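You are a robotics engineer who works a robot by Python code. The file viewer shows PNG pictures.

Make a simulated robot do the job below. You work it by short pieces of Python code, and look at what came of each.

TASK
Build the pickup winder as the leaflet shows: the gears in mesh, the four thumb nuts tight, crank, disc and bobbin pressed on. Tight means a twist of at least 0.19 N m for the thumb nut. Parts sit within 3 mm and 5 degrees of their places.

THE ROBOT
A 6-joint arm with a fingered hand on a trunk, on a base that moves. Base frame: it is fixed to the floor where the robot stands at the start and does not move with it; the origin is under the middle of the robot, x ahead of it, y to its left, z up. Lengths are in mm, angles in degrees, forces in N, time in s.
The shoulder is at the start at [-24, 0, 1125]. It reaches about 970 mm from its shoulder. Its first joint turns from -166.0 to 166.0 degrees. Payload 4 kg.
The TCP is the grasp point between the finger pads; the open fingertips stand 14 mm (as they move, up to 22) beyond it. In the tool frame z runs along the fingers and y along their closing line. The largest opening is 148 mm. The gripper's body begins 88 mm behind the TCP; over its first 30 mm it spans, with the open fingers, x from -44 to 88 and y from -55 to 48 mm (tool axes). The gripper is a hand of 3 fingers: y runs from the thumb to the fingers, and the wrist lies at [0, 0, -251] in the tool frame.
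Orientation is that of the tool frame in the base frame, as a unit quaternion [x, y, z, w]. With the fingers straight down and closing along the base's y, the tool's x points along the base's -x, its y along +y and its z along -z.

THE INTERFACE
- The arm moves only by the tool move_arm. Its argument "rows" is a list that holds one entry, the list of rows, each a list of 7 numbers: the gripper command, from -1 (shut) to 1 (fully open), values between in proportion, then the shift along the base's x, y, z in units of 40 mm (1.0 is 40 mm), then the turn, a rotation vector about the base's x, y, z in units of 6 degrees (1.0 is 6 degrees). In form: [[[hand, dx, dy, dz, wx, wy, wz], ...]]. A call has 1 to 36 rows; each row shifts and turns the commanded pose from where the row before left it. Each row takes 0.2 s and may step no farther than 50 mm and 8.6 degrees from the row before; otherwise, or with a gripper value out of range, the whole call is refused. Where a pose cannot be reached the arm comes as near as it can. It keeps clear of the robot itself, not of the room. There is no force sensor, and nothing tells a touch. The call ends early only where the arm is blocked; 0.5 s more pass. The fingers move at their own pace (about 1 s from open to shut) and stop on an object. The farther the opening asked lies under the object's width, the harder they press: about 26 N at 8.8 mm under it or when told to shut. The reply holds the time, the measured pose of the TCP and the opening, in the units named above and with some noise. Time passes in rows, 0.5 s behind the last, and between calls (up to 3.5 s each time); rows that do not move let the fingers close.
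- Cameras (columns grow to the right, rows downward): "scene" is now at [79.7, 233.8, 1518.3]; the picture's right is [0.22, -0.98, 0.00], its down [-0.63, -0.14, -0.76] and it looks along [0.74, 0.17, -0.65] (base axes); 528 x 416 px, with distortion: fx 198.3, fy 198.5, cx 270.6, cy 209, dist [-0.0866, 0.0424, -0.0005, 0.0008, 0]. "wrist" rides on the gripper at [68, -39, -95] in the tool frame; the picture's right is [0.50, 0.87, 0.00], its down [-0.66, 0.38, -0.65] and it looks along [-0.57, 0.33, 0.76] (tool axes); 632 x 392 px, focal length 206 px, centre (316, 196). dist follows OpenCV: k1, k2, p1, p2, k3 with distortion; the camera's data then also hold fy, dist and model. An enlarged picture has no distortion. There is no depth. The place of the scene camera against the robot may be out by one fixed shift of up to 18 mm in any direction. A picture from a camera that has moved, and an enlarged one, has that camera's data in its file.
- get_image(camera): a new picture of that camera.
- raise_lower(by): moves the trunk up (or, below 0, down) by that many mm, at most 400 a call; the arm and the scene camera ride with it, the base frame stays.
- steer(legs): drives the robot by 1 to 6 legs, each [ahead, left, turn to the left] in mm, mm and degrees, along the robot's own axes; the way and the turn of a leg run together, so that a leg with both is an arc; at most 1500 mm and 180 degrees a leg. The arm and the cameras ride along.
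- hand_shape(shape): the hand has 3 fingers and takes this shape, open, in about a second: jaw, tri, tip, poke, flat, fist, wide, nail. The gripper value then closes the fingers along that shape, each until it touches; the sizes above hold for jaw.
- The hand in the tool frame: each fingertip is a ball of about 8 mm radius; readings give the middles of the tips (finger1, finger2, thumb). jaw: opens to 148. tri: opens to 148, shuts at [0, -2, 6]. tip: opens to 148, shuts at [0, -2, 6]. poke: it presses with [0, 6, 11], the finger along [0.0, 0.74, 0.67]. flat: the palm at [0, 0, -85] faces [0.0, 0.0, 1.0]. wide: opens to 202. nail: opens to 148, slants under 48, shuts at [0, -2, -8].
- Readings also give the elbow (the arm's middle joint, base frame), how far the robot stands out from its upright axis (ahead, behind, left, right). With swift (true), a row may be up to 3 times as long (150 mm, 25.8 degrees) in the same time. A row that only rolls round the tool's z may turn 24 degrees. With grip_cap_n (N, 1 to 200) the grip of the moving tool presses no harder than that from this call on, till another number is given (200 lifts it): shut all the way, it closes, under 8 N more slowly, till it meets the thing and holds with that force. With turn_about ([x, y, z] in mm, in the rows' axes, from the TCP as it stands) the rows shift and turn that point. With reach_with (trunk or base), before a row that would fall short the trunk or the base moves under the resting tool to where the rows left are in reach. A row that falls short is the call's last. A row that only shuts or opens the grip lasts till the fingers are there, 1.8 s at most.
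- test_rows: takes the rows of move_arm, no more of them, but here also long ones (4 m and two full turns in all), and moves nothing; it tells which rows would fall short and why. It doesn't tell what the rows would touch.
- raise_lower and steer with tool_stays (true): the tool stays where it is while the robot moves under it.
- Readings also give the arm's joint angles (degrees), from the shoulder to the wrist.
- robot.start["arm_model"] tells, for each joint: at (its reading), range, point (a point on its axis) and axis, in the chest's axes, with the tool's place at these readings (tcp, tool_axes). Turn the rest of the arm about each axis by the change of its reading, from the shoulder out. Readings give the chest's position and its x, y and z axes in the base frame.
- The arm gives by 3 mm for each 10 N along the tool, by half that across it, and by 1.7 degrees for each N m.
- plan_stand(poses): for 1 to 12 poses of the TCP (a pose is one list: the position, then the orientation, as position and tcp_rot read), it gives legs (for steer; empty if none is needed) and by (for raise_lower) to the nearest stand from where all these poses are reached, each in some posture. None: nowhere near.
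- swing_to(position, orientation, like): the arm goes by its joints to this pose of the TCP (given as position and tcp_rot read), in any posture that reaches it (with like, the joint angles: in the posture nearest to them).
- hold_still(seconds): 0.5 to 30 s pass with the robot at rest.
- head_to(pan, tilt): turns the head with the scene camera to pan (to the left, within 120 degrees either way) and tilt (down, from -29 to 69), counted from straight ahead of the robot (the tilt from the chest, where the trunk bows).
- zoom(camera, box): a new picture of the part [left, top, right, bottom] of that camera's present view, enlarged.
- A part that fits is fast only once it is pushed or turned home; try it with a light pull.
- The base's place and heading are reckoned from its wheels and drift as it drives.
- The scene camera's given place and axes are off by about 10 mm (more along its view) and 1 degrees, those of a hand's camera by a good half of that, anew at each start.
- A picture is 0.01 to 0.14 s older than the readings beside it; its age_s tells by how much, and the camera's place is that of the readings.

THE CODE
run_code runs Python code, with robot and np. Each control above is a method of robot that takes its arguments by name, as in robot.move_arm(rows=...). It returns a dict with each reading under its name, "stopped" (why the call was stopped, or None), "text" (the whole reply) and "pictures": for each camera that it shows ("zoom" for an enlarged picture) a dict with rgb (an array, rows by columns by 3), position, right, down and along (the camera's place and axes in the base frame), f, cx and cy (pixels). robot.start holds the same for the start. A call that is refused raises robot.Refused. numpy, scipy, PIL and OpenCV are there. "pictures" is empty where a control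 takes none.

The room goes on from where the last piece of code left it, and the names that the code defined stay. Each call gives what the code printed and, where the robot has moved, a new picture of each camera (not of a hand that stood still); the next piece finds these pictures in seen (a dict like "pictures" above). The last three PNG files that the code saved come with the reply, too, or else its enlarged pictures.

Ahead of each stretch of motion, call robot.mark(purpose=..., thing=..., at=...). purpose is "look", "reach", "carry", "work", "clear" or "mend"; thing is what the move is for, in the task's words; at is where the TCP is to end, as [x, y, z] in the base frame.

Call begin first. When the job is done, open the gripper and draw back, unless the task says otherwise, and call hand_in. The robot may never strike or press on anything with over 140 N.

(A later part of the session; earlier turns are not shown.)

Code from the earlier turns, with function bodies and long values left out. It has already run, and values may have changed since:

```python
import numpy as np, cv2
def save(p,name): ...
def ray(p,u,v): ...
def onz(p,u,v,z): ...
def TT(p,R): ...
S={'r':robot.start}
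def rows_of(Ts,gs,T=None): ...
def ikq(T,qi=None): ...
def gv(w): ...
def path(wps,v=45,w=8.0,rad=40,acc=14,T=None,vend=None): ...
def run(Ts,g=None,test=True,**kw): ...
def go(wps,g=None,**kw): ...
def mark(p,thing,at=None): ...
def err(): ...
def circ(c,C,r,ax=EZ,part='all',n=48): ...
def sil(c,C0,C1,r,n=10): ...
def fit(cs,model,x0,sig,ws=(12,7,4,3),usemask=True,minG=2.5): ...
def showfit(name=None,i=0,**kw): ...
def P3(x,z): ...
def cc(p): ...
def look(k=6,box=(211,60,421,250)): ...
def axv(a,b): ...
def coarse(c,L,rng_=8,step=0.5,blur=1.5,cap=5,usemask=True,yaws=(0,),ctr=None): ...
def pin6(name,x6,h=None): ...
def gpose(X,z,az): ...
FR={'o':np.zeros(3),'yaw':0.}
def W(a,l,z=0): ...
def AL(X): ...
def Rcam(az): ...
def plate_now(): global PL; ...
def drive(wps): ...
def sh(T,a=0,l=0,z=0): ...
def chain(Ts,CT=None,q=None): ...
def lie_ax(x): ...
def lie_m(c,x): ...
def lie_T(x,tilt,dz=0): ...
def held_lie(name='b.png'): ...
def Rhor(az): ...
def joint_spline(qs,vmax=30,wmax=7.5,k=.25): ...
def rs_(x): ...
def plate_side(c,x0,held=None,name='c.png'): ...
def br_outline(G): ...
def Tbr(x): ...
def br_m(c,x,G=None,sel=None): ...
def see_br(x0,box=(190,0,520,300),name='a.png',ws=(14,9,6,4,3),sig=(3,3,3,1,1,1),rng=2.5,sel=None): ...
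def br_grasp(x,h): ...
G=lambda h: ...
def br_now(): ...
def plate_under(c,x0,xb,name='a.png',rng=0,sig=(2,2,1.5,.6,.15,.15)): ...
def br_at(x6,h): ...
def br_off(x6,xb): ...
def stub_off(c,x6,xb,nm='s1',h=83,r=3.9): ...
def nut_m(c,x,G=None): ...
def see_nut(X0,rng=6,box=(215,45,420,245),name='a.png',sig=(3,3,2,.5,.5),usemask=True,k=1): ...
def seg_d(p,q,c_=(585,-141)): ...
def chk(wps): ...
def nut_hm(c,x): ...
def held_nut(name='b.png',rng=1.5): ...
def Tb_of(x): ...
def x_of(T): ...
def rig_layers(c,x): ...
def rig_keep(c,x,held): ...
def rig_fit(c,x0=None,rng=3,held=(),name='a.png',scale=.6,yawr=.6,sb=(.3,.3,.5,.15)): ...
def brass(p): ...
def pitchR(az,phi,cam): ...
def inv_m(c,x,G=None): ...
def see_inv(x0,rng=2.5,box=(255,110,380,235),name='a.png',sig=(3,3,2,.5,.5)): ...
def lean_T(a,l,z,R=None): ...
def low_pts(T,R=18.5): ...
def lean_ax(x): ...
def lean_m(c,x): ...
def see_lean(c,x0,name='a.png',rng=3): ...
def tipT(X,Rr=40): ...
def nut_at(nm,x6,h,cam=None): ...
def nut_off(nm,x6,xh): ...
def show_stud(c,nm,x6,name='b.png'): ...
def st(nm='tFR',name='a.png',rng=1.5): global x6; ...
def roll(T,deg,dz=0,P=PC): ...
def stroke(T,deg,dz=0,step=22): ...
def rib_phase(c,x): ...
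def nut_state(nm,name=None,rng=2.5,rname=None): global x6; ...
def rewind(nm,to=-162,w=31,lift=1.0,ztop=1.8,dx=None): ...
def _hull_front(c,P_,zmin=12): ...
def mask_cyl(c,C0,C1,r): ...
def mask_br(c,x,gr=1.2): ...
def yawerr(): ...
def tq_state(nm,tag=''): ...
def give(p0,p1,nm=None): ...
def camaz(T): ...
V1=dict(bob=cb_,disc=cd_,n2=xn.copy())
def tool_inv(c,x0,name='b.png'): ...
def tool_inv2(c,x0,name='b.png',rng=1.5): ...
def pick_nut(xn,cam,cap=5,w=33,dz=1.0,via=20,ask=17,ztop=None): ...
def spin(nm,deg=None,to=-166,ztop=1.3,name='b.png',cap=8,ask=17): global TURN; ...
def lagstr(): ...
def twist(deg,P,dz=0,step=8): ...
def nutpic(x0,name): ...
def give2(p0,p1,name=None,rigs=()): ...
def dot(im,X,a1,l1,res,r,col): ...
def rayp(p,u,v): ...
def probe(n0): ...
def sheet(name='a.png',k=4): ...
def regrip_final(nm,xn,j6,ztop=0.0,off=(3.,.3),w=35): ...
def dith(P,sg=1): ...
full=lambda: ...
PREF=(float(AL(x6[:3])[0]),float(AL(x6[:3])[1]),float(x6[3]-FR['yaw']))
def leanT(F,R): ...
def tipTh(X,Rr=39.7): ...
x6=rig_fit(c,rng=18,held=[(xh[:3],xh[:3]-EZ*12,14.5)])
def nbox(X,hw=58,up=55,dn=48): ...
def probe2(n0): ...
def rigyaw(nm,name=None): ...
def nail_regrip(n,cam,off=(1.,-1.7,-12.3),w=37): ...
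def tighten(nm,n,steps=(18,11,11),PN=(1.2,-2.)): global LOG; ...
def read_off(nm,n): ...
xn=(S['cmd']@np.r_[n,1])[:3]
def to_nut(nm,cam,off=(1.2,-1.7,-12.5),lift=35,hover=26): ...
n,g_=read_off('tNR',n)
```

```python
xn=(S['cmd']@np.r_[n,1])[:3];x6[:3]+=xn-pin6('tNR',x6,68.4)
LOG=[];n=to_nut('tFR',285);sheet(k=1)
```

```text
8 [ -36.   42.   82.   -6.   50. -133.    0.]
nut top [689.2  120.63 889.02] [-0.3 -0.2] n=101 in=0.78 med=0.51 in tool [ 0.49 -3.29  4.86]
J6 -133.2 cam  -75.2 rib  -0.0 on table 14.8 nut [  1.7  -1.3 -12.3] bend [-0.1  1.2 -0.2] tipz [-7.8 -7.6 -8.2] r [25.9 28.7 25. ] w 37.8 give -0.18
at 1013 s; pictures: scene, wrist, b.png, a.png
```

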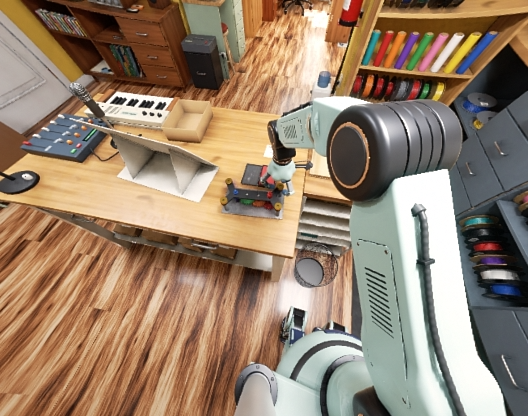

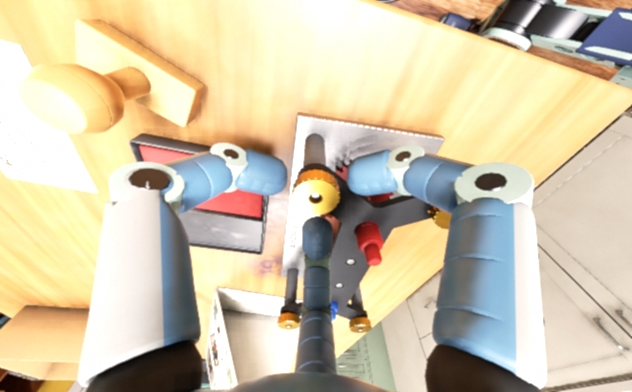

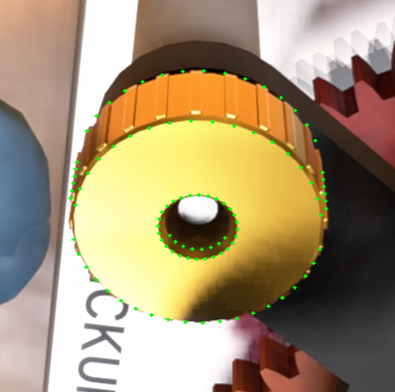

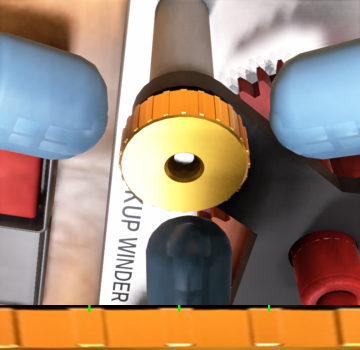

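```python
n=tighten('tFR',n,steps=(22,16))
```

```text
w 22.2 [[15.0, 9.1, -9.3], [-15.6, 8.7, -9.5], [0.0, -19.9, -9.6]] t 1014.7
J6 -112.1 cam  -97.2 rib  -1.9 on table  9.7 nut [  2.   -1.5 -12.3] bend [ 3.2  3.1 -0. ] tipz [-9.1 -9.  -9. ] r [16.8 18.6 17.7] w 21.2 give  0.29
J6  -96.7 cam -113.2 rib  -2.1 on table  8.9 nut [  2.2  -1.4 -12.5] bend [ 3.2  3.1 -0. ] tipz [-9.1 -9.  -9. ] r [16.6 18.7 17.8] w 21.2 give  0.82
at 1017 s; pictures: scene, wrist, a.png
```

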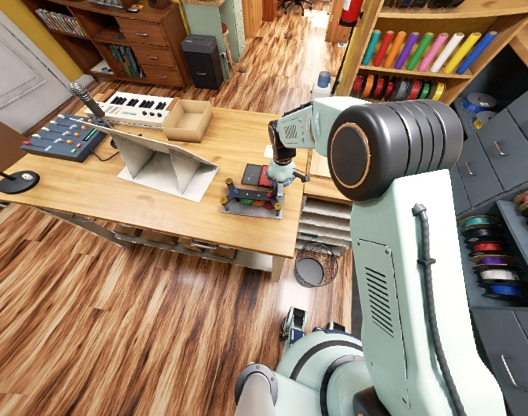

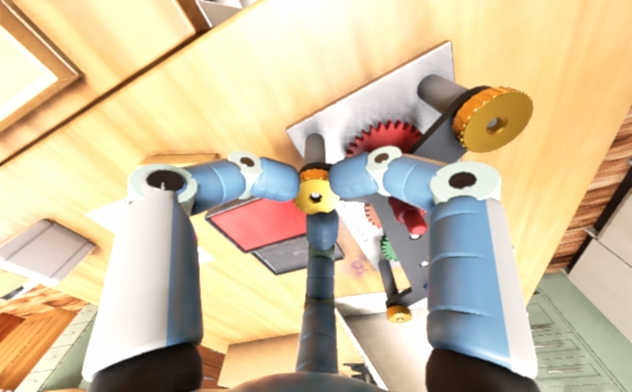

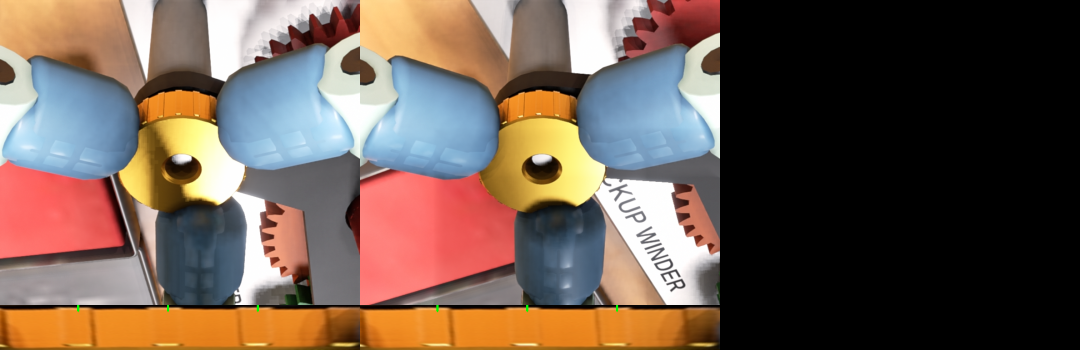

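```python
n,g_=read_off('tFR',n)
xn=(S['cmd']@np.r_[n,1])[:3];x6[:3]+=xn-pin6('tFR',x6,68.4)
xr=rigyaw('tFR','b.png')
```

```text
w 38.0 [[22.6, 13.2, -7.6], [-22.2, 12.6, -8.4], [0.3, -27.4, -9.1]] t 1018.1
give [-1.4   0.06 -1.05] [-0.052 -0.034  0.581] n 244 med 0.16 -> torque 0.342 N m
J6  -96.2 cam -113.2 rib  -3.1 on table  9.9 nut [  2.5  -0.1 -11.4] bend [-0.1 -0.2 -0.3] tipz [-7.6 -8.4 -9.1] r [24.1 27.8 27.4] w 38.0 give  0.29
rig [637.68 214.19 819.11] [40.22  0.33 -0.58  0.61  0.58 50.72 -0.05] n=94 in=0.89 med=0.26 [71, 24]
at 1018 s; pictures: scene, wrist, a.png, b.png
```

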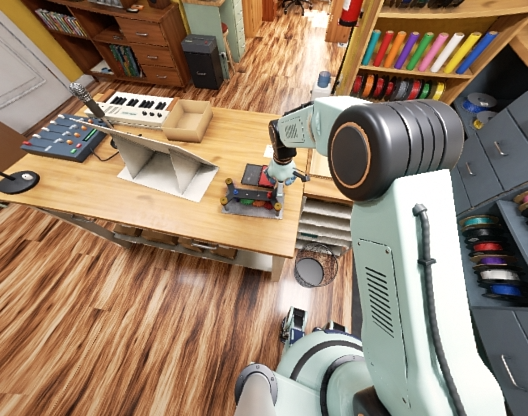

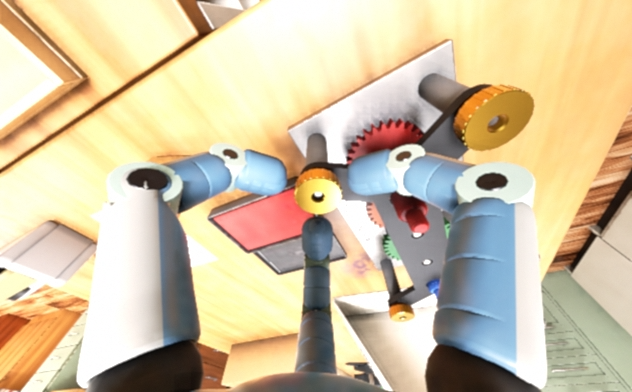

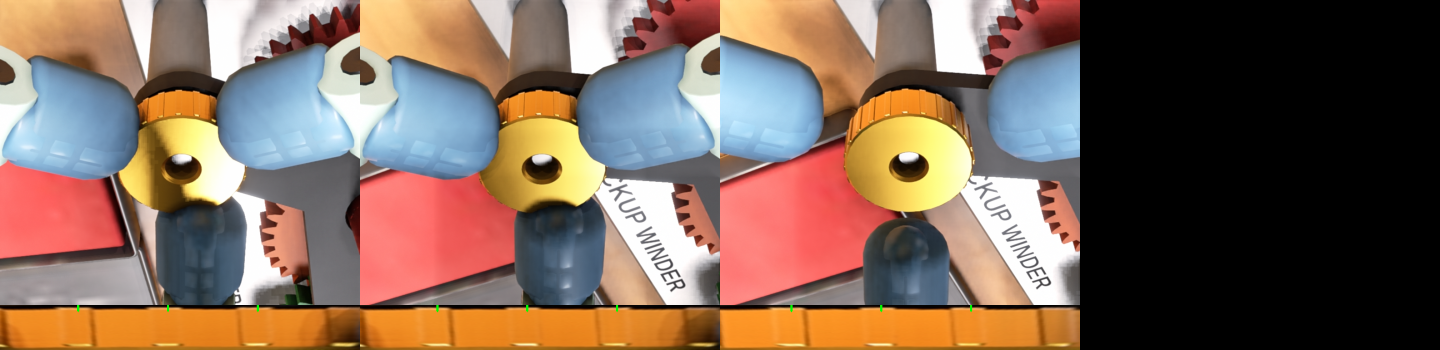

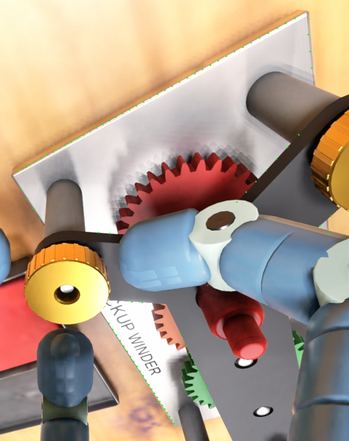

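View /workdir/runs/start0/leaf2.png

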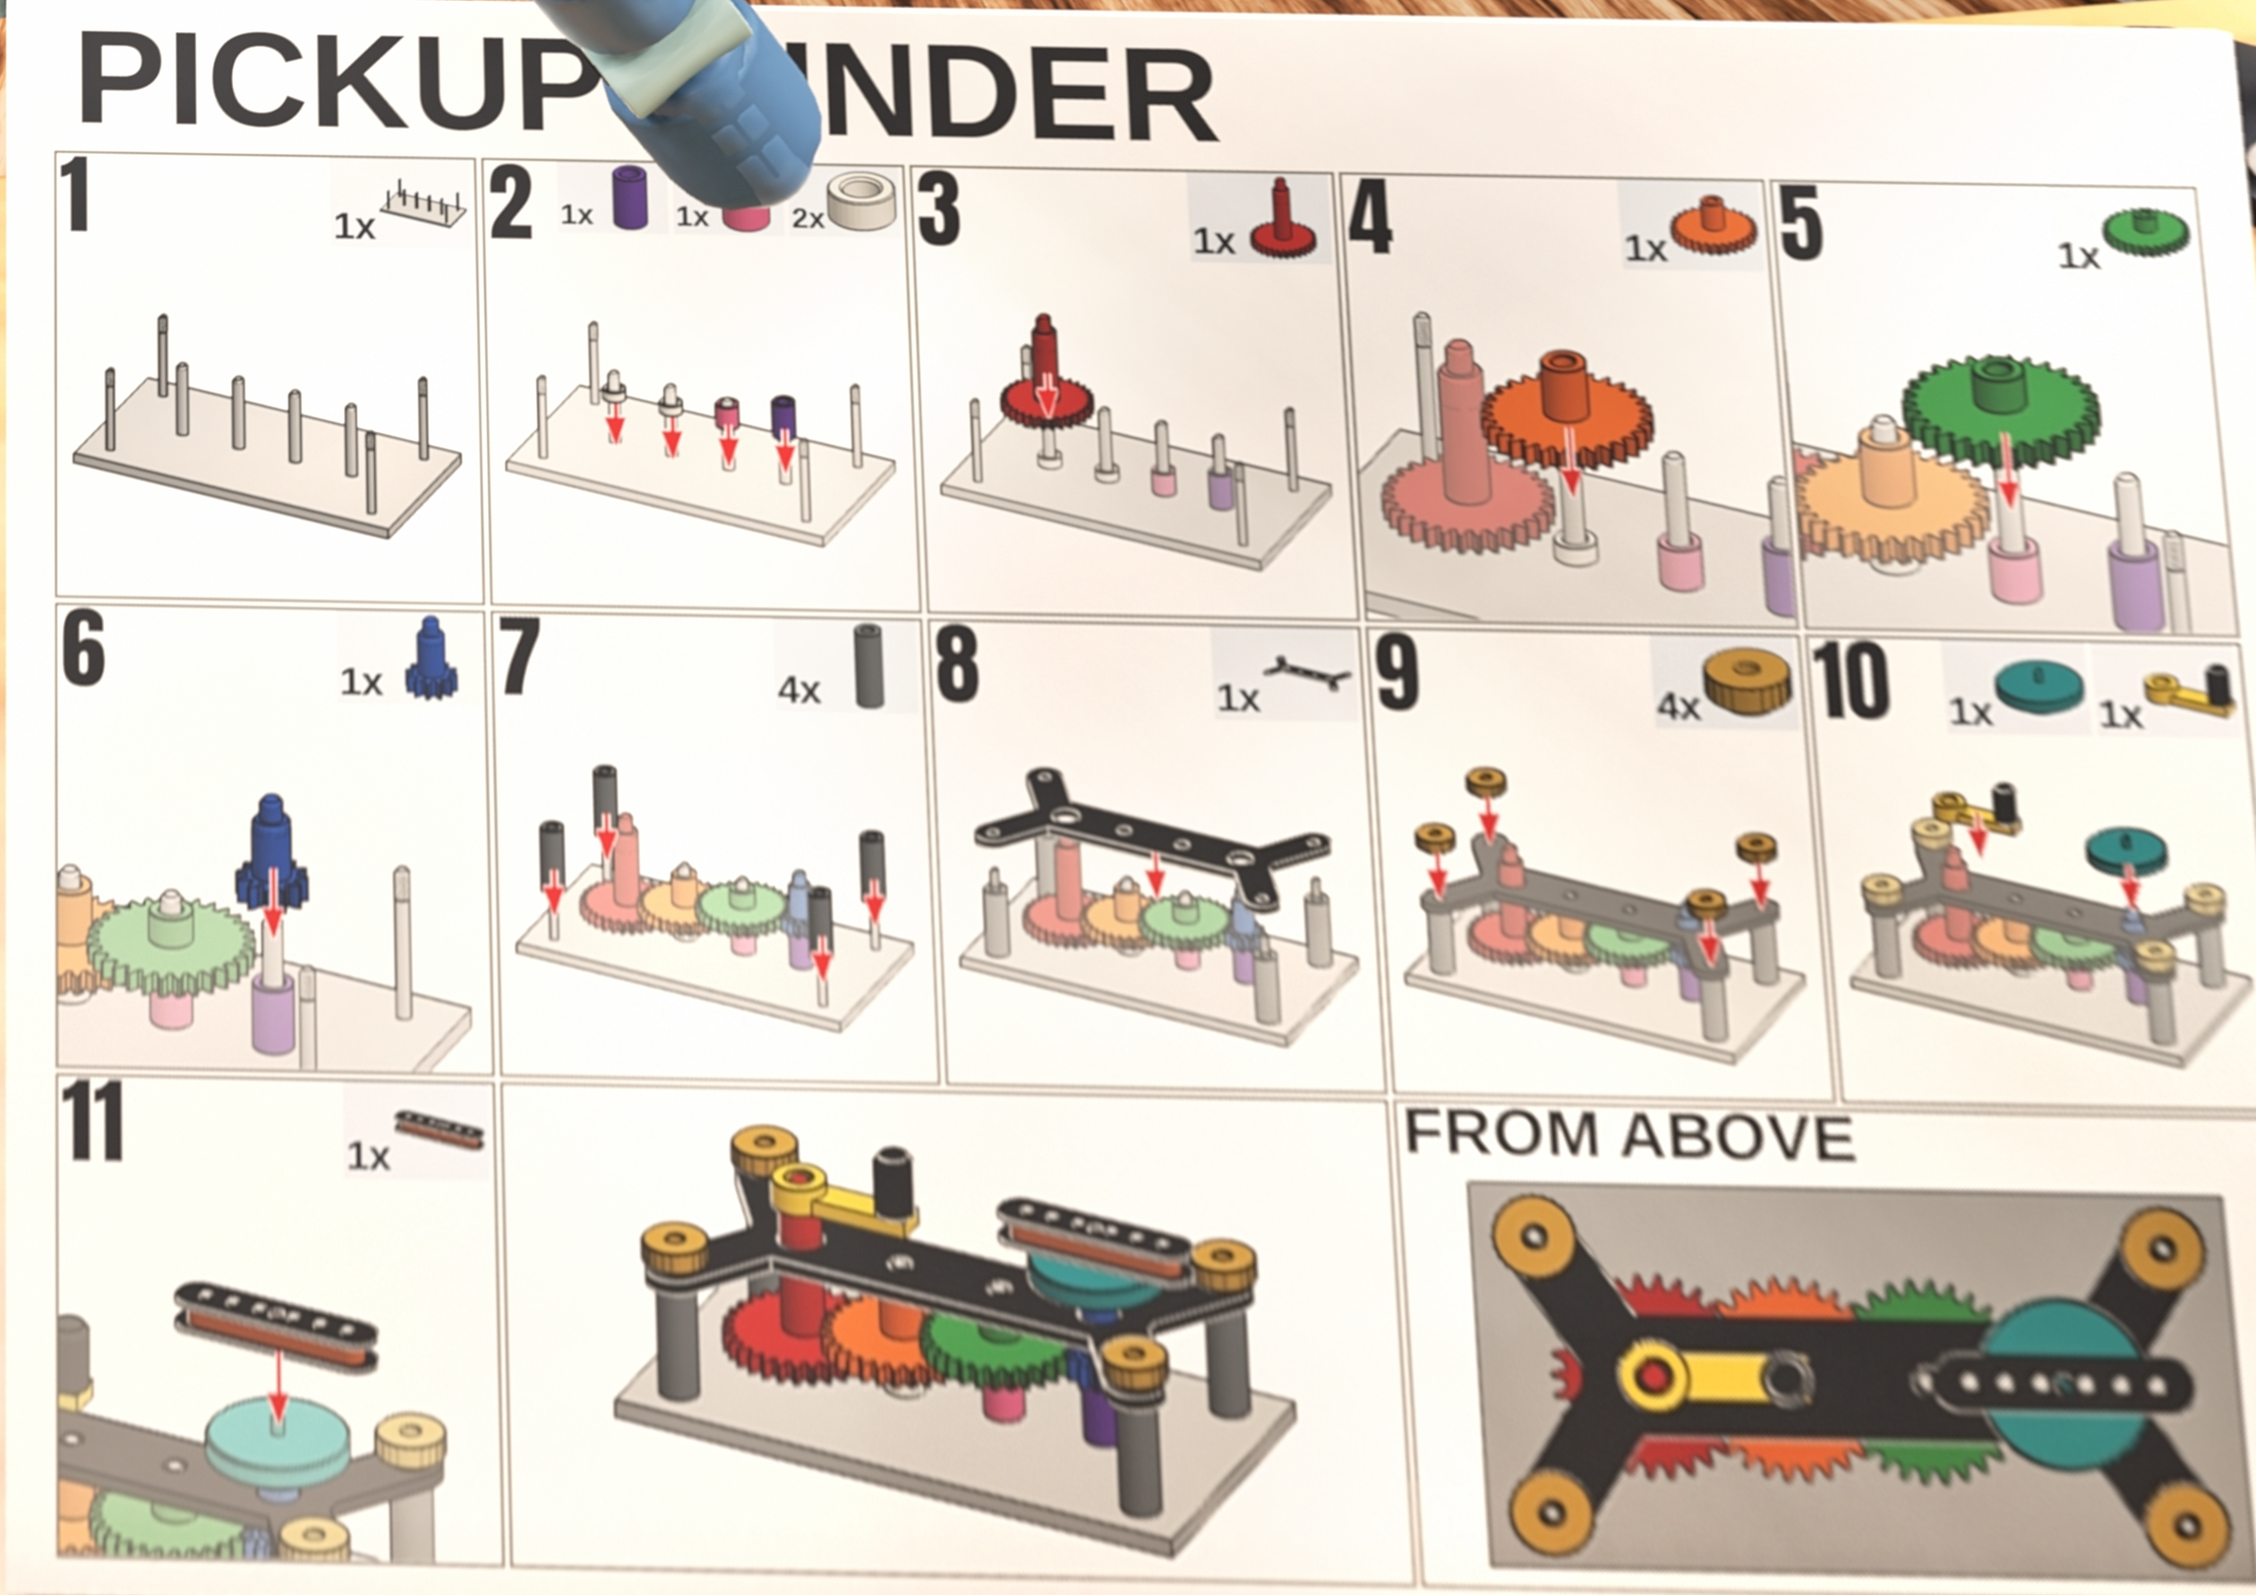

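```python
print({k:(v['rgb'].shape,AL(v['position']).round(0)) for k,v in V1.items()})
save(V1['disc'],'a.png');save(V1['disc2'],'b.png');save(V1['crank'],'c.png')
print(S['r']['text'])
```

```text
Traceback (most recent call last):
  File "code441", line 1, in <module>
    print({k:(v['rgb'].shape,AL(v['position']).round(0)) for k,v in V1.items()})
              ~^^^^^^^
IndexError: only integers, slices (`:`), ellipsis (`...`), numpy.newaxis (`None`) and integer or boolean arrays are valid indices
at 1018 s; pictures: none, as the robot has not moved
```

```python
print({k:(v['rgb'].shape,AL(v['position']).round(0)) for k,v in V1.items() if isinstance(v,dict)})
save(V1['disc'],'a.png');save(V1['disc2'],'b.png');save(V1['crank'],'c.png')
print(S['r']['text'])
```

```text
{'bob': ((960, 660, 3), array([1110., -236., 1011.])), 'disc': ((690, 780, 3), array([1110., -236., 1011.])), 'bob2': ((1020, 630, 3), array([1115., -241.,  948.])), 'disc2': ((630, 630, 3), array([1005., -226., 1013.])), 'crank': ((1200, 1080, 3), array([1089., -321., 1014.]))}
time_s: 1018.1
position: [461.7, 387.7, 871.2]
tcp_rot: [-0.59, 0.807, 0.001, -0.006]
width: 38.0
shape: nail
fingertips: [[22.6, 13.2, -7.6], [-22.2, 12.6, -8.4], [0.3, -27.4, -9.1]]
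joint angles: [-35.5, 44.4, 0.0, 81.1, -5.6, 48.7, -96.2]
elbow: [349.3, 132.3, 1325.8]
joints allow a turn about the tool's z of: [260.0, -70.0]
trunk travel left (down, up): [-268.0, 49.0]
robot x, y, heading: [211.8, -128.4, 27.0]
stands out: [521.0, 283.0, 421.0, 260.0]
chest position: [160.1, -153.1, 1121.6]
chest axes: [[0.8821, 0.45, -0.1392], [-0.4545, 0.8908, 0.0], [0.124, 0.0632, 0.9903]]
head pan, tilt: [19.9, 62.0]
at 1018 s; pictures: a.png, b.png, c.png
```

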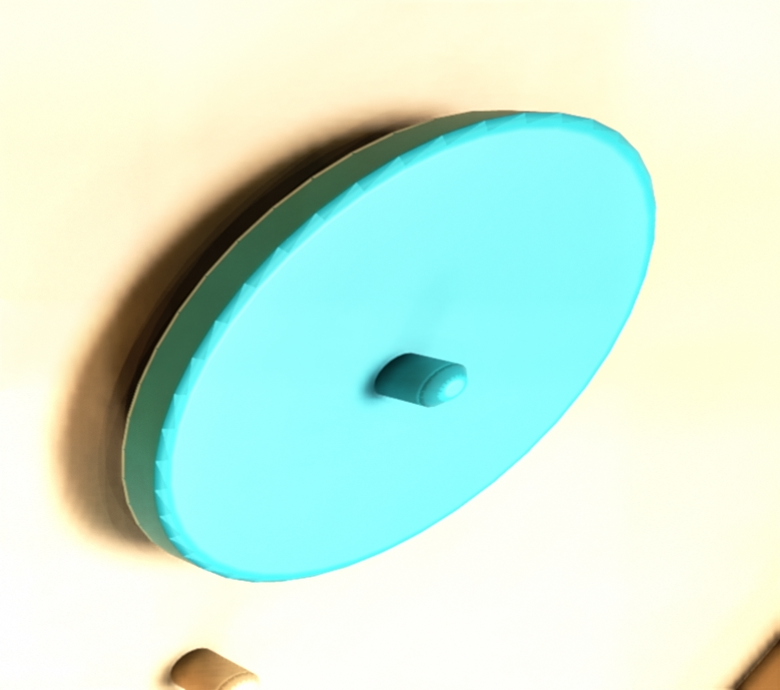

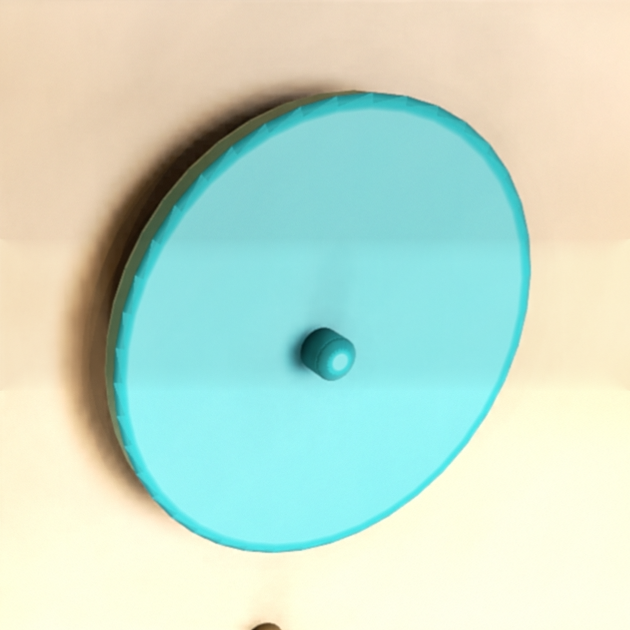

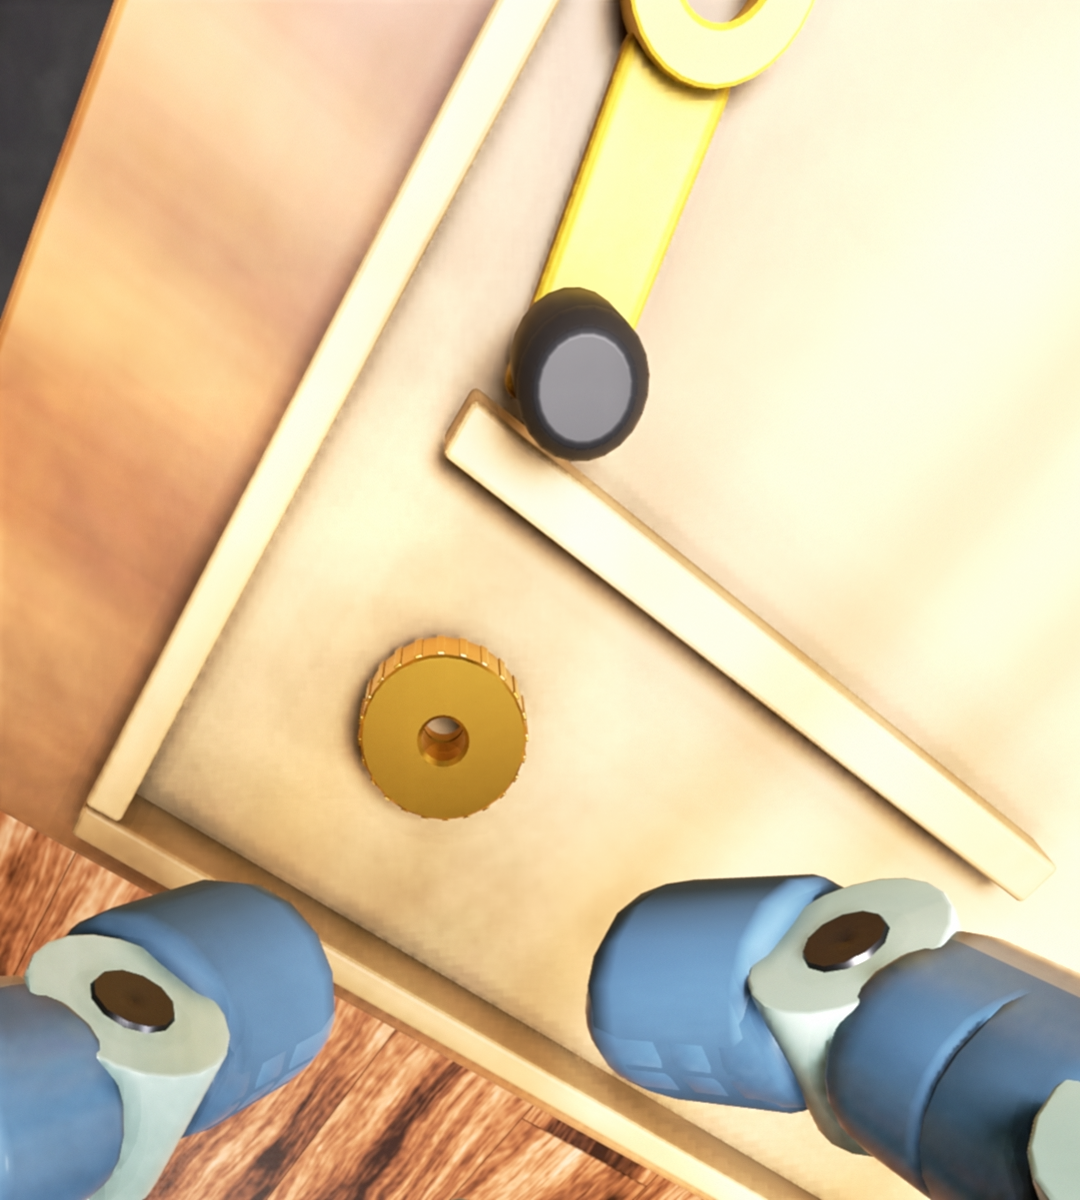

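```python
b=S['r']['robot x, y, heading'];B=AL([b[0],b[1],0])[:2];print(B,b[2]-24.8-FR['yaw'],PREF,AL(x6[:3]))
for d in (700,720,735,750,765,780):
    for z in (822,930):
        T=gpose(W(B[0]+d,B[1]),z,275);q,e=ikq(T)[:2];print(d,z,np.round(q),np.round(e,2), robot.test_rows(rows=[rows_of([sh(S['cmd'],0,0,60),T],[0,0],S['cmd'])])['text'][:150])
```

```text
[ 188.724 -157.946] -8.236163514797223 (637.2922234399285, 216.08174375144984, 30.18421262189017) [635.463 213.764 819.557]
700 822 [  -8.   85.    2.   -1.   85. -155.] 5.0 would fall short: row 2 (row 2: the arm is stretched; short by 13.0 mm and 1.0 degrees; no clear posture reaches the last pose from here; it does with
700 930 [  -8.   68.   19.   -1.   85. -155.] 6.11 would fall short: row 2 (row 2: the arm is stretched; short by 16.0 mm and 1.0 degrees; no clear posture reaches the last pose from here; it does with
720 822 [  -8.   75.   22.   -1.   75. -155.] 26.7 would fall short: row 2 (row 2: the arm is stretched; short by 47.0 mm and 4.0 degrees; no clear posture reaches the last pose from here; it does with
720 930 [  -8.   67.   22.   -1.   83. -155.] 28.01 would fall short: row 2 (row 2: the arm is stretched; short by 48.0 mm and 4.0 degrees; no clear posture reaches the last pose from here; it does with
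735 822 [  -8.   76.   19.   -1.   76. -155.] 42.23 would fall short: row 2 (row 2: the arm is stretched; short by 71.0 mm and 6.0 degrees; no clear posture reaches the last pose from here; it does with
735 930 [  -8.   68.   19.   -1.   84. -155.] 43.5 would fall short: row 2 (row 2: the arm is stretched; short by 70.0 mm and 6.0 degrees; no clear posture reaches the last pose from here; it does with
750 822 [  -8.   78.   16.   -1.   77. -155.] 57.2 would fall short: row 2 (row 2: the arm is stretched; short by 93.0 mm and 7.0 degrees; no clear posture reaches the last pose from here; it does with
750 930 [  -8.   70.   16.   -1.   85. -155.] 58.39 would fall short: row 2 (row 2: the arm is stretched; short by 92.0 mm and 7.0 degrees; no clear posture reaches the last pose from here; it does with
765 822 [  -8.   79.   14.   -1.   77. -155.] 67.79 would fall short: row 2 (row 2: the arm is stretched; short by 114.0 mm and 8.0 degrees; no clear posture reaches the last pose from here; it does wit
765 930 [  -8.   71.   14.   -1.   85. -155.] 68.52 would fall short: row 2 (row 2: the arm is stretched; short by 114.0 mm and 8.0 degrees; no clear posture reaches the last pose from here; it does wit
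780 822 [  -8.   80.   11.   -1.   76. -155.] 72.99 would fall short: row 2 (row 2: the arm is stretched; short by 136.0 mm and 9.0 degrees; no clear posture reaches the last pose from here; it does wit
780 930 [  -8.   72.   11.   -1.   84. -155.] 73.47 would fall short: row 2 (row 2: the arm is stretched; short by 134.0 mm and 9.0 degrees; no clear posture reaches the last pose from here; it does wit
at 1018 s; pictures: scene, wrist
```

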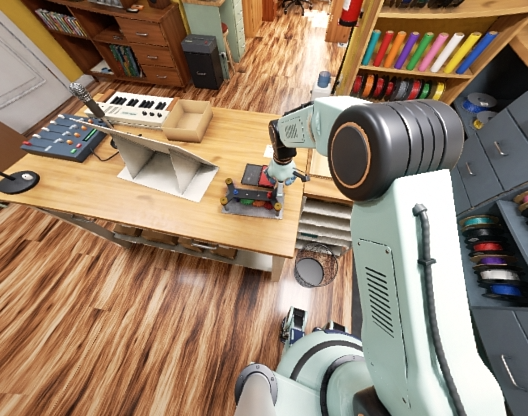

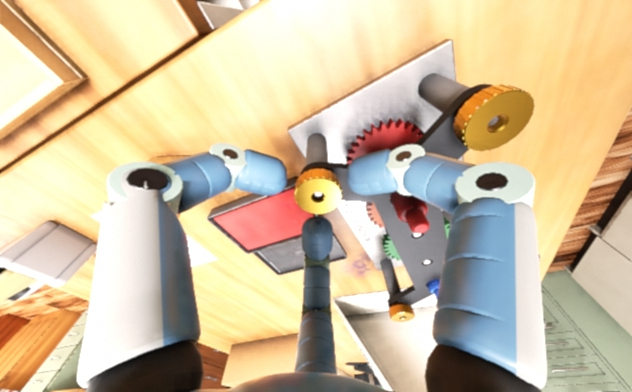

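```python
x6[3]=40.5;x6[:3]=x6[:3]*[1,1,0]+[0,0,819.5];PREF=(float(AL(x6[:3])[0]),float(AL(x6[:3])[1]),float(x6[3]-FR['yaw']));plate_now();print(PREF)
HD=b[2]-24.8-FR['yaw'];stand=(372,-506);rel=np.array([928,-175])-stand
T=S['cmd'].copy();Tc=TT(W(*(B+rel),925),Rcam(275));mark('clear','thumb nut',sh(T,0,0,36)[:3,3])
Ts=path([sh(T,0,0,40),Tc],v=30,acc=10,rad=12,w=8.3);print(len(Ts),chain(Ts)[-1].round(0))
gs=[gv(38) if t[2,3]<T[2,3]+30 else gv(60) for t in Ts]
r=run(Ts,gs);print(r['width'],r['fingertips'])
wps=[(180,-240,HD),(285,-452,HD),(*stand,HD)];print(chk(wps));mark('reach','disc',W(928,-175,822))
r=drive(wps)
c=cc(look(5,(150,20,480,260)));save(c,'a.png')
```

```text
(635.4634701440814, 213.7641163811814, 30.063836485202778)
8 [ -38.   52.   57.   -5.   66. -123.    0.]
59.8 [[32.3, 19.0, -0.6], [-33.0, 19.1, -0.7], [0.5, -38.4, -1.3]]
[(397, 563), (407, 455), (422, 387)]
base [ 369.1 -502.4] -8.1 tcp [ 924.2 -172.2  925. ] t 1024.6
at 1025 s; pictures: scene, wrist, a.png
```

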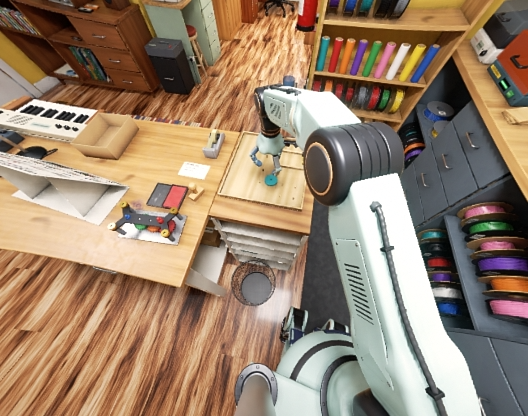

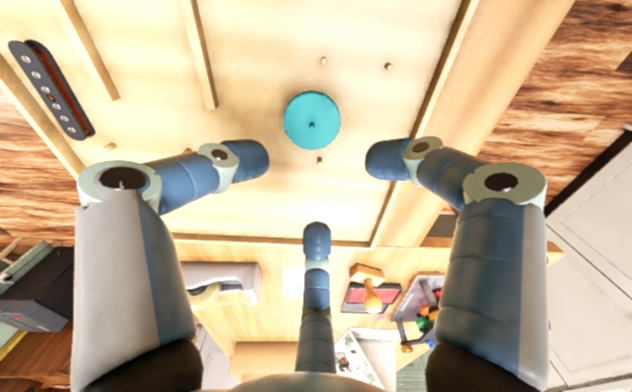

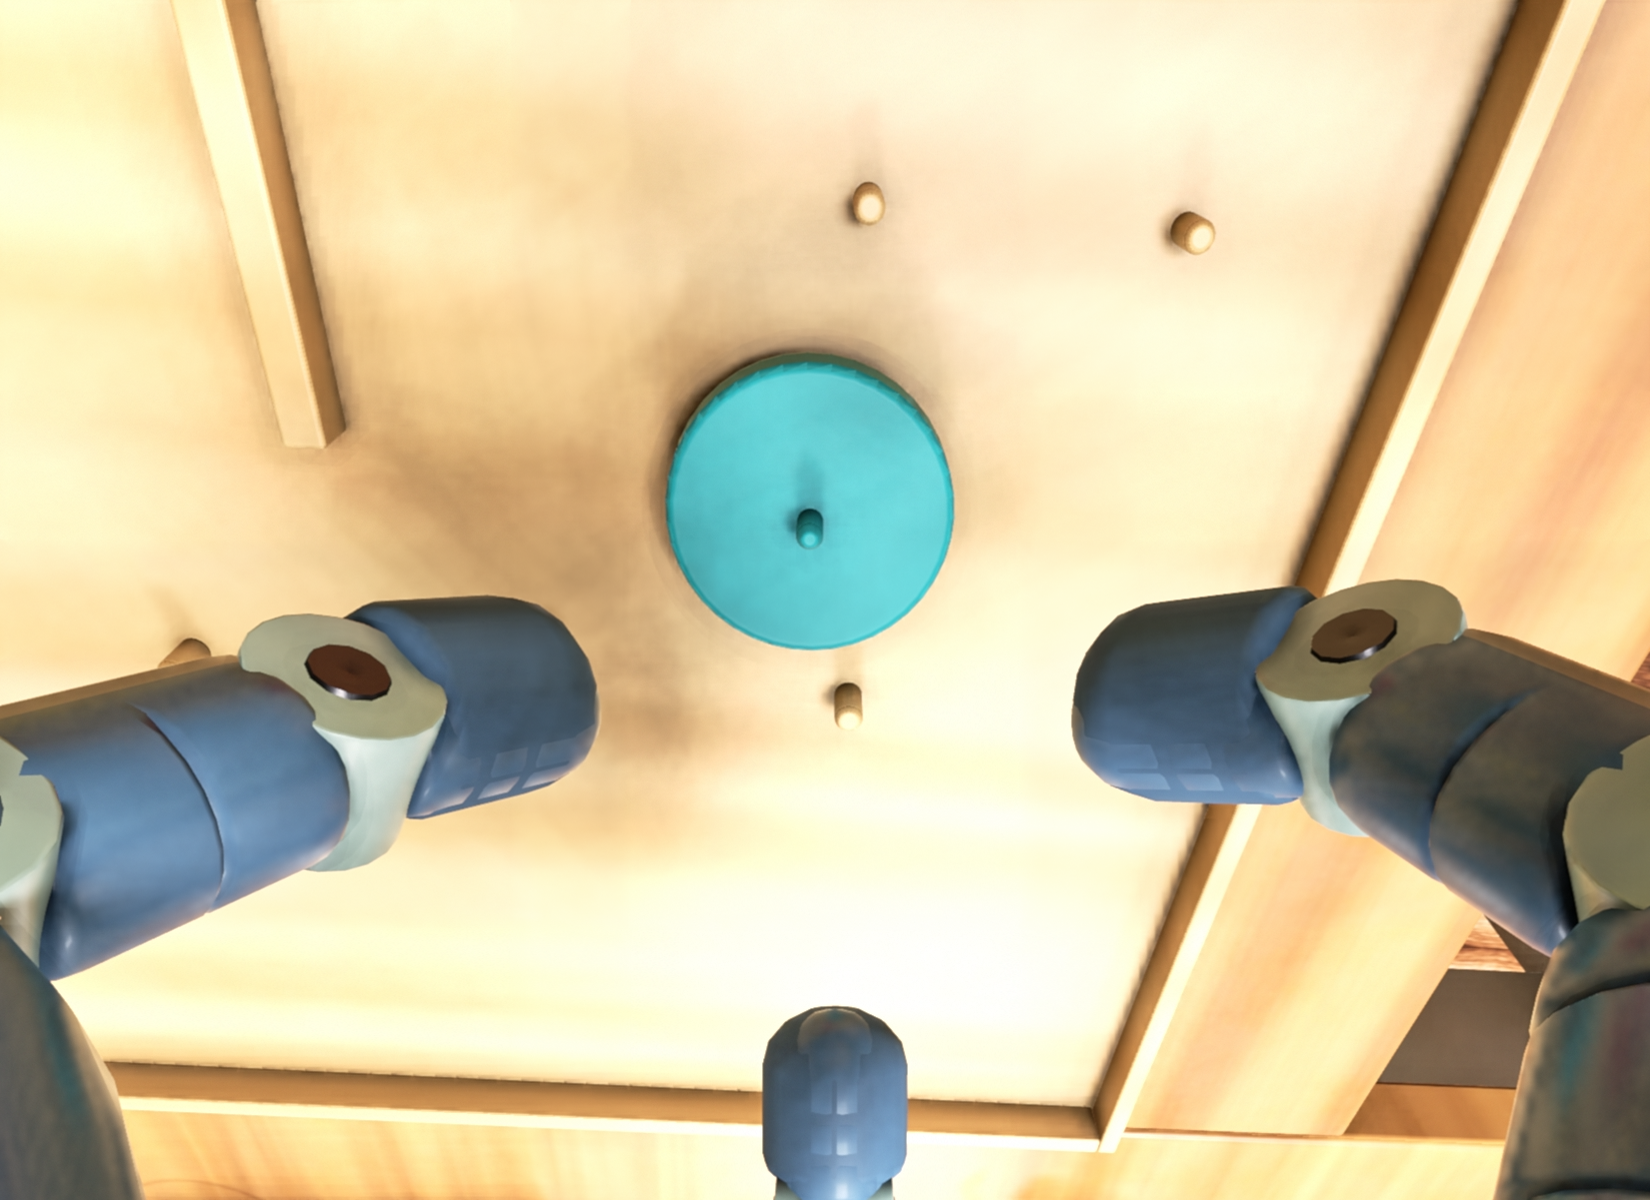

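```python
cD1=cc(look(6,(262,70,362,170)));save(cD1,'a.png')
for z in (824,827,830): print(z,AL(onz(c,810,513,z)).round(1),np.linalg.norm(onz(c,667,505,z)-onz(c,954,505,z)).round(1))
print([AL(onz(c,u,v,811)).round(0) for u,v in ((847,695),(866,197),(1188,227))])
```

```text
824 [ 929.7 -171.8  824. ] 55.1
827 [ 929.7 -172.9  827. ] 54.3
830 [ 929.7 -174.1  830. ] 53.5
[array([ 918., -125.,  811.]), array([ 924., -222.,  811.]), array([ 868., -223.,  811.])]
at 1025 s; pictures: a.png
```

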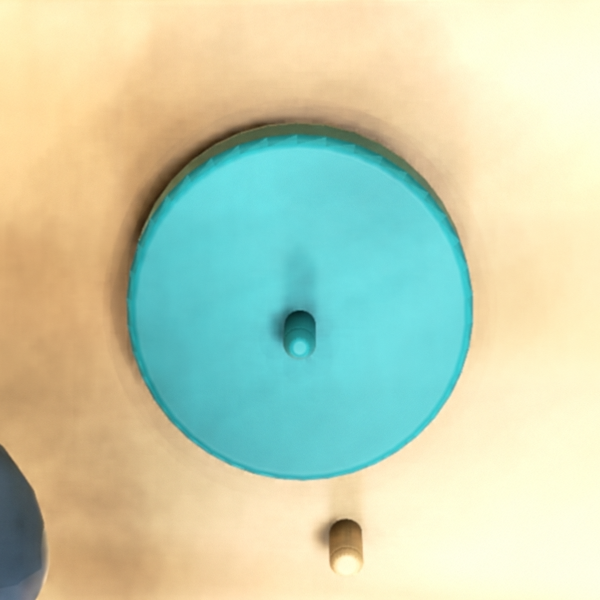

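```python
X0=W(929.7,-172.9,827);CAM=243
def npos(X,z,cam,off=(.3,-1.7)): R=Rcam(cam);return TT(P3(X,z)-R@np.array([off[0],off[1],0]),R)
r=go([npos(X0,846,CAM)],v=22,acc=8,w=8.3);err()
DG=dict(r=27.,t=7.,ch=.9,rp=2.5,hp=9.)
def disc_m(c,x,G=None):
    G=DG if G is None else G;ax=axv(x[3],x[4]);C=np.array(x[:3])
    return [circ(c,C-ax*G['ch'],G['r'],ax,(100,260),48),circ(c,C,G['r']-G['ch'],ax,(-85,85),48),circ(c,C-ax*G['t'],G['r'],ax,(-55,55),36),circ(c,C,G['rp'],ax,(-80,80),16),sil(c,C+ax*1,C+ax*(G['hp']-3),G['rp'],6)]
cD2=cc(look(6,(240,80,400,240)));save(cD2,'a.png')
s,d,_=coarse(cD2,disc_m(cD2,np.r_[X0,0,0]),4,.3,usemask=False)
m=lambda c,x:disc_m(c,x,dict(DG,r=x[5],t=x[6],ch=x[7],rp=x[8]))
x=fit([cD2,cD1],m,[*(X0+d),0,0,27,7,.9,2.5],[2,2,3,1,1,2,3,.4,.6],ws=(14,9,6,4,3),usemask=False,minG=1);print(AL(x[:3]),x[3:].round(2),S['q'],S['sd'].round(2));showfit('b.png',k=1,pad=60);showfit('c.png',i=1,k=2,pad=40)
```

```text
cam-cmd [ 0.84  0.59 -6.58] [-0.6   0.63  0.05] read-cmd [ 1.6 -0.1 -5.6] w 59.8 q [-36.8  59.7  54.5  -5.   60.1 -91.6] t 1026.6
[ 929.612 -171.438  826.727] [-0.9   0.09 27.97  2.44  0.75  2.55] n=163 in=0.69 med=0.56 [0.03 0.09 0.19 0.2  0.32 0.1  0.42 0.13 0.03]
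at 1027 s; pictures: scene, wrist, a.png, b.png, c.png
```

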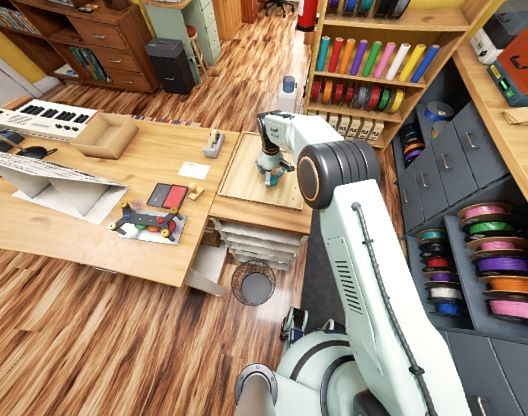

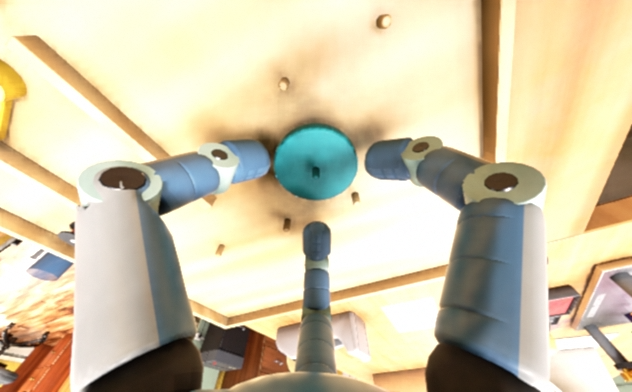

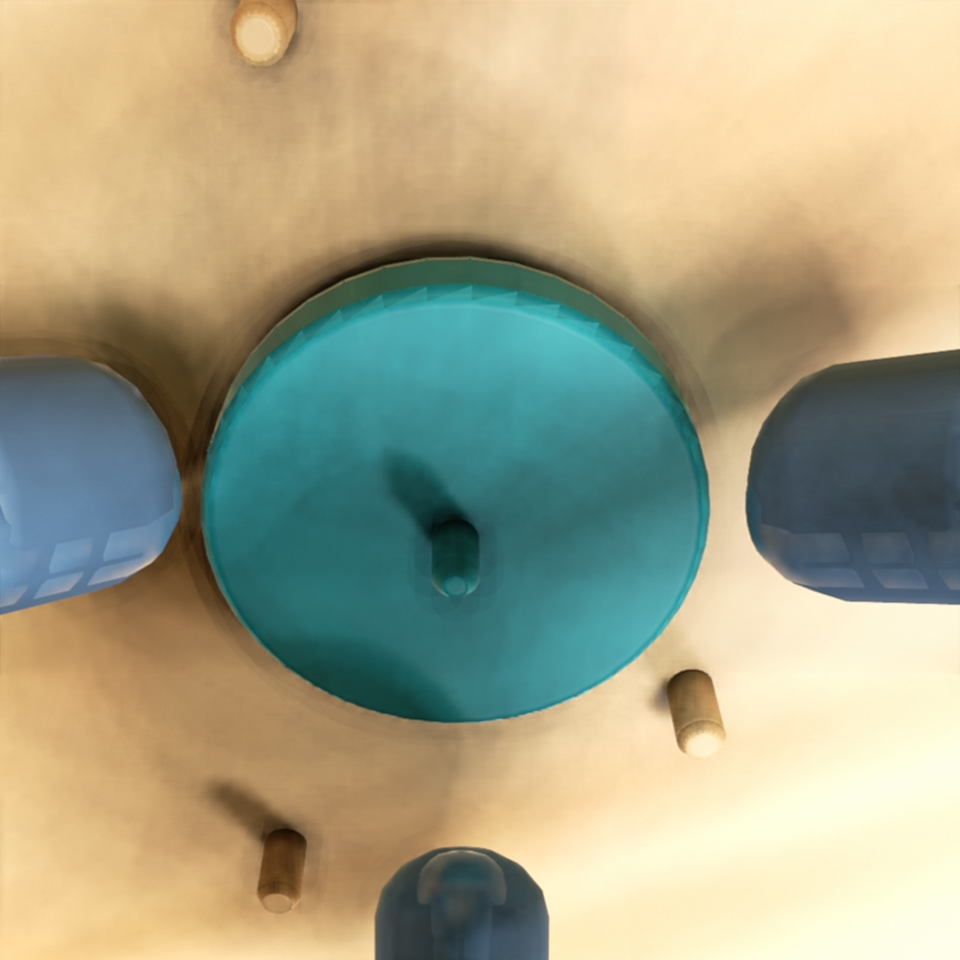

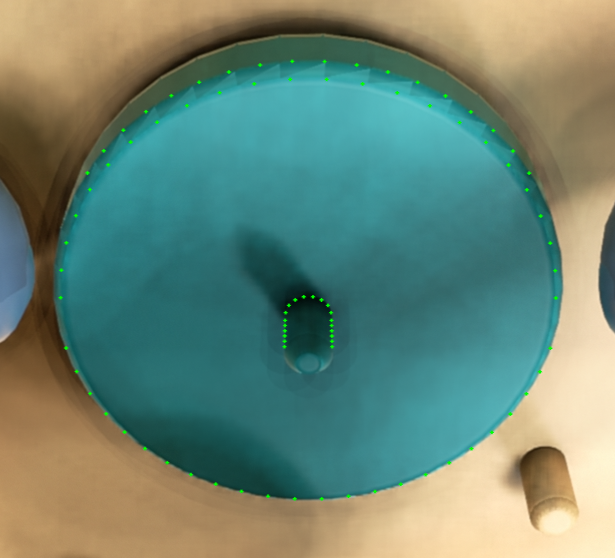

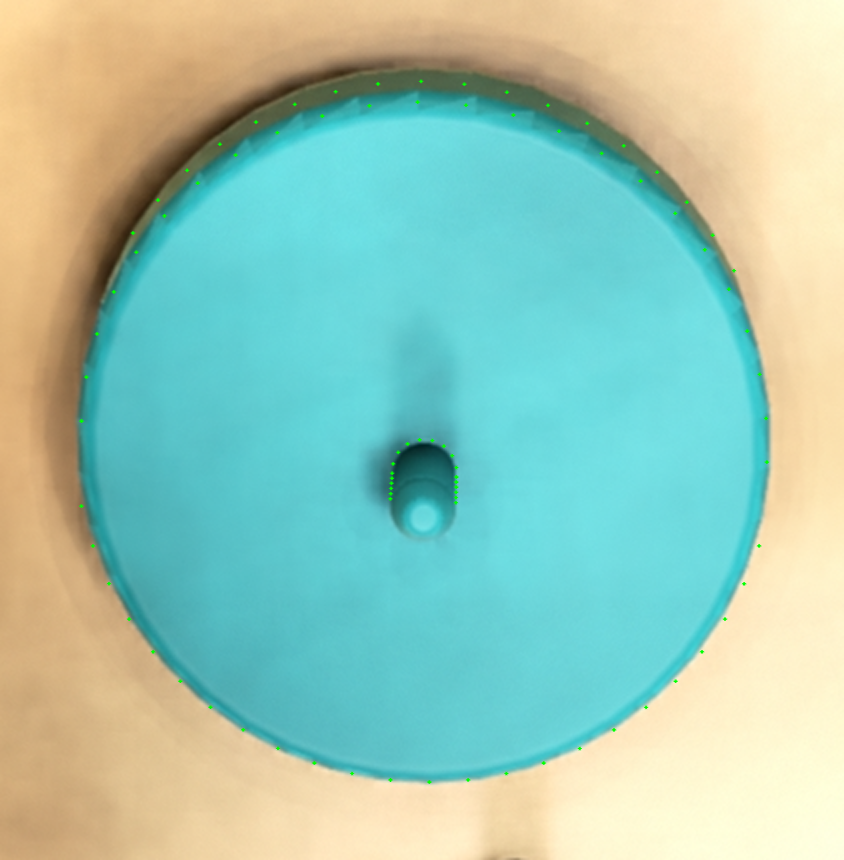

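```python
def disc_m(c,x,G=None):
    G=DG if G is None else G;ax=axv(x[3],x[4]);C=np.array(x[:3])
    return [circ(c,C-ax*G['ch'],G['r']-.1,ax,(95,265),56),circ(c,C-ax*G['ch']*1.6,G['r'],ax,(-50,50),30),circ(c,C-ax*G['t'],G['r']-.1,ax,(-62,62),44),circ(c,C,G['rp'],ax,(-80,80),16),sil(c,C+ax*1,C+ax*(G['hp']-3),G['rp'],6)]
m=lambda c,x:disc_m(c,x,dict(DG,r=x[5],t=x[6],ch=x[7],rp=x[8]))
x=fit([cD2,cD1],m,[*x[:3],0,0,27.9,8,1.2,2.5],[2,2,3,1,1,2,3,.4,.6],ws=(9,6,4,3),usemask=False,minG=1);print(AL(x[:3]),x[3:].round(2),S['q'],S['sd'].round(2));showfit('b.png',k=2,pad=30);showfit('c.png',i=1,k=2,pad=40)
def tri2(p1,uv1,p2,uv2):
    o1,d1=ray(p1,*uv1);o2,d2=ray(p2,*uv2);s_=np.linalg.lstsq(np.c_[d1,-d2],o2-o1,rcond=None)[0];A_,B_=o1+d1*s_[0],o2+d2*s_[1];return (A_+B_)/2,np.linalg.norm(A_-B_)
for nm,u1,u2 in (('peg top',(346,560),(702,741)),('peg foot',(345,532),(690,686)),('pin top',(299,347),(455,586)),('pin foot',(299,324),(455,537))):
    X,e=tri2(cD1,u1,cD2,u2);print(nm,AL(X).round(1),round(e,2))
```

```text
[ 929.623 -171.42   826.651] [-0.86 -0.46 28.16  9.1   1.05  2.55] n=164 in=0.75 med=0.36 [0.03 0.09 0.22 0.18 0.21 0.05 0.26 0.14 0.03]
peg top [ 917.3 -124.2  819.8] 0.67
peg foot [ 917.6 -122.9  807. ] 0.25
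pin top [ 929.5 -171.4  835.8] 0.02
pin foot [ 929.7 -171.2  826. ] 0.03
at 1027 s; pictures: b.png, c.png
```

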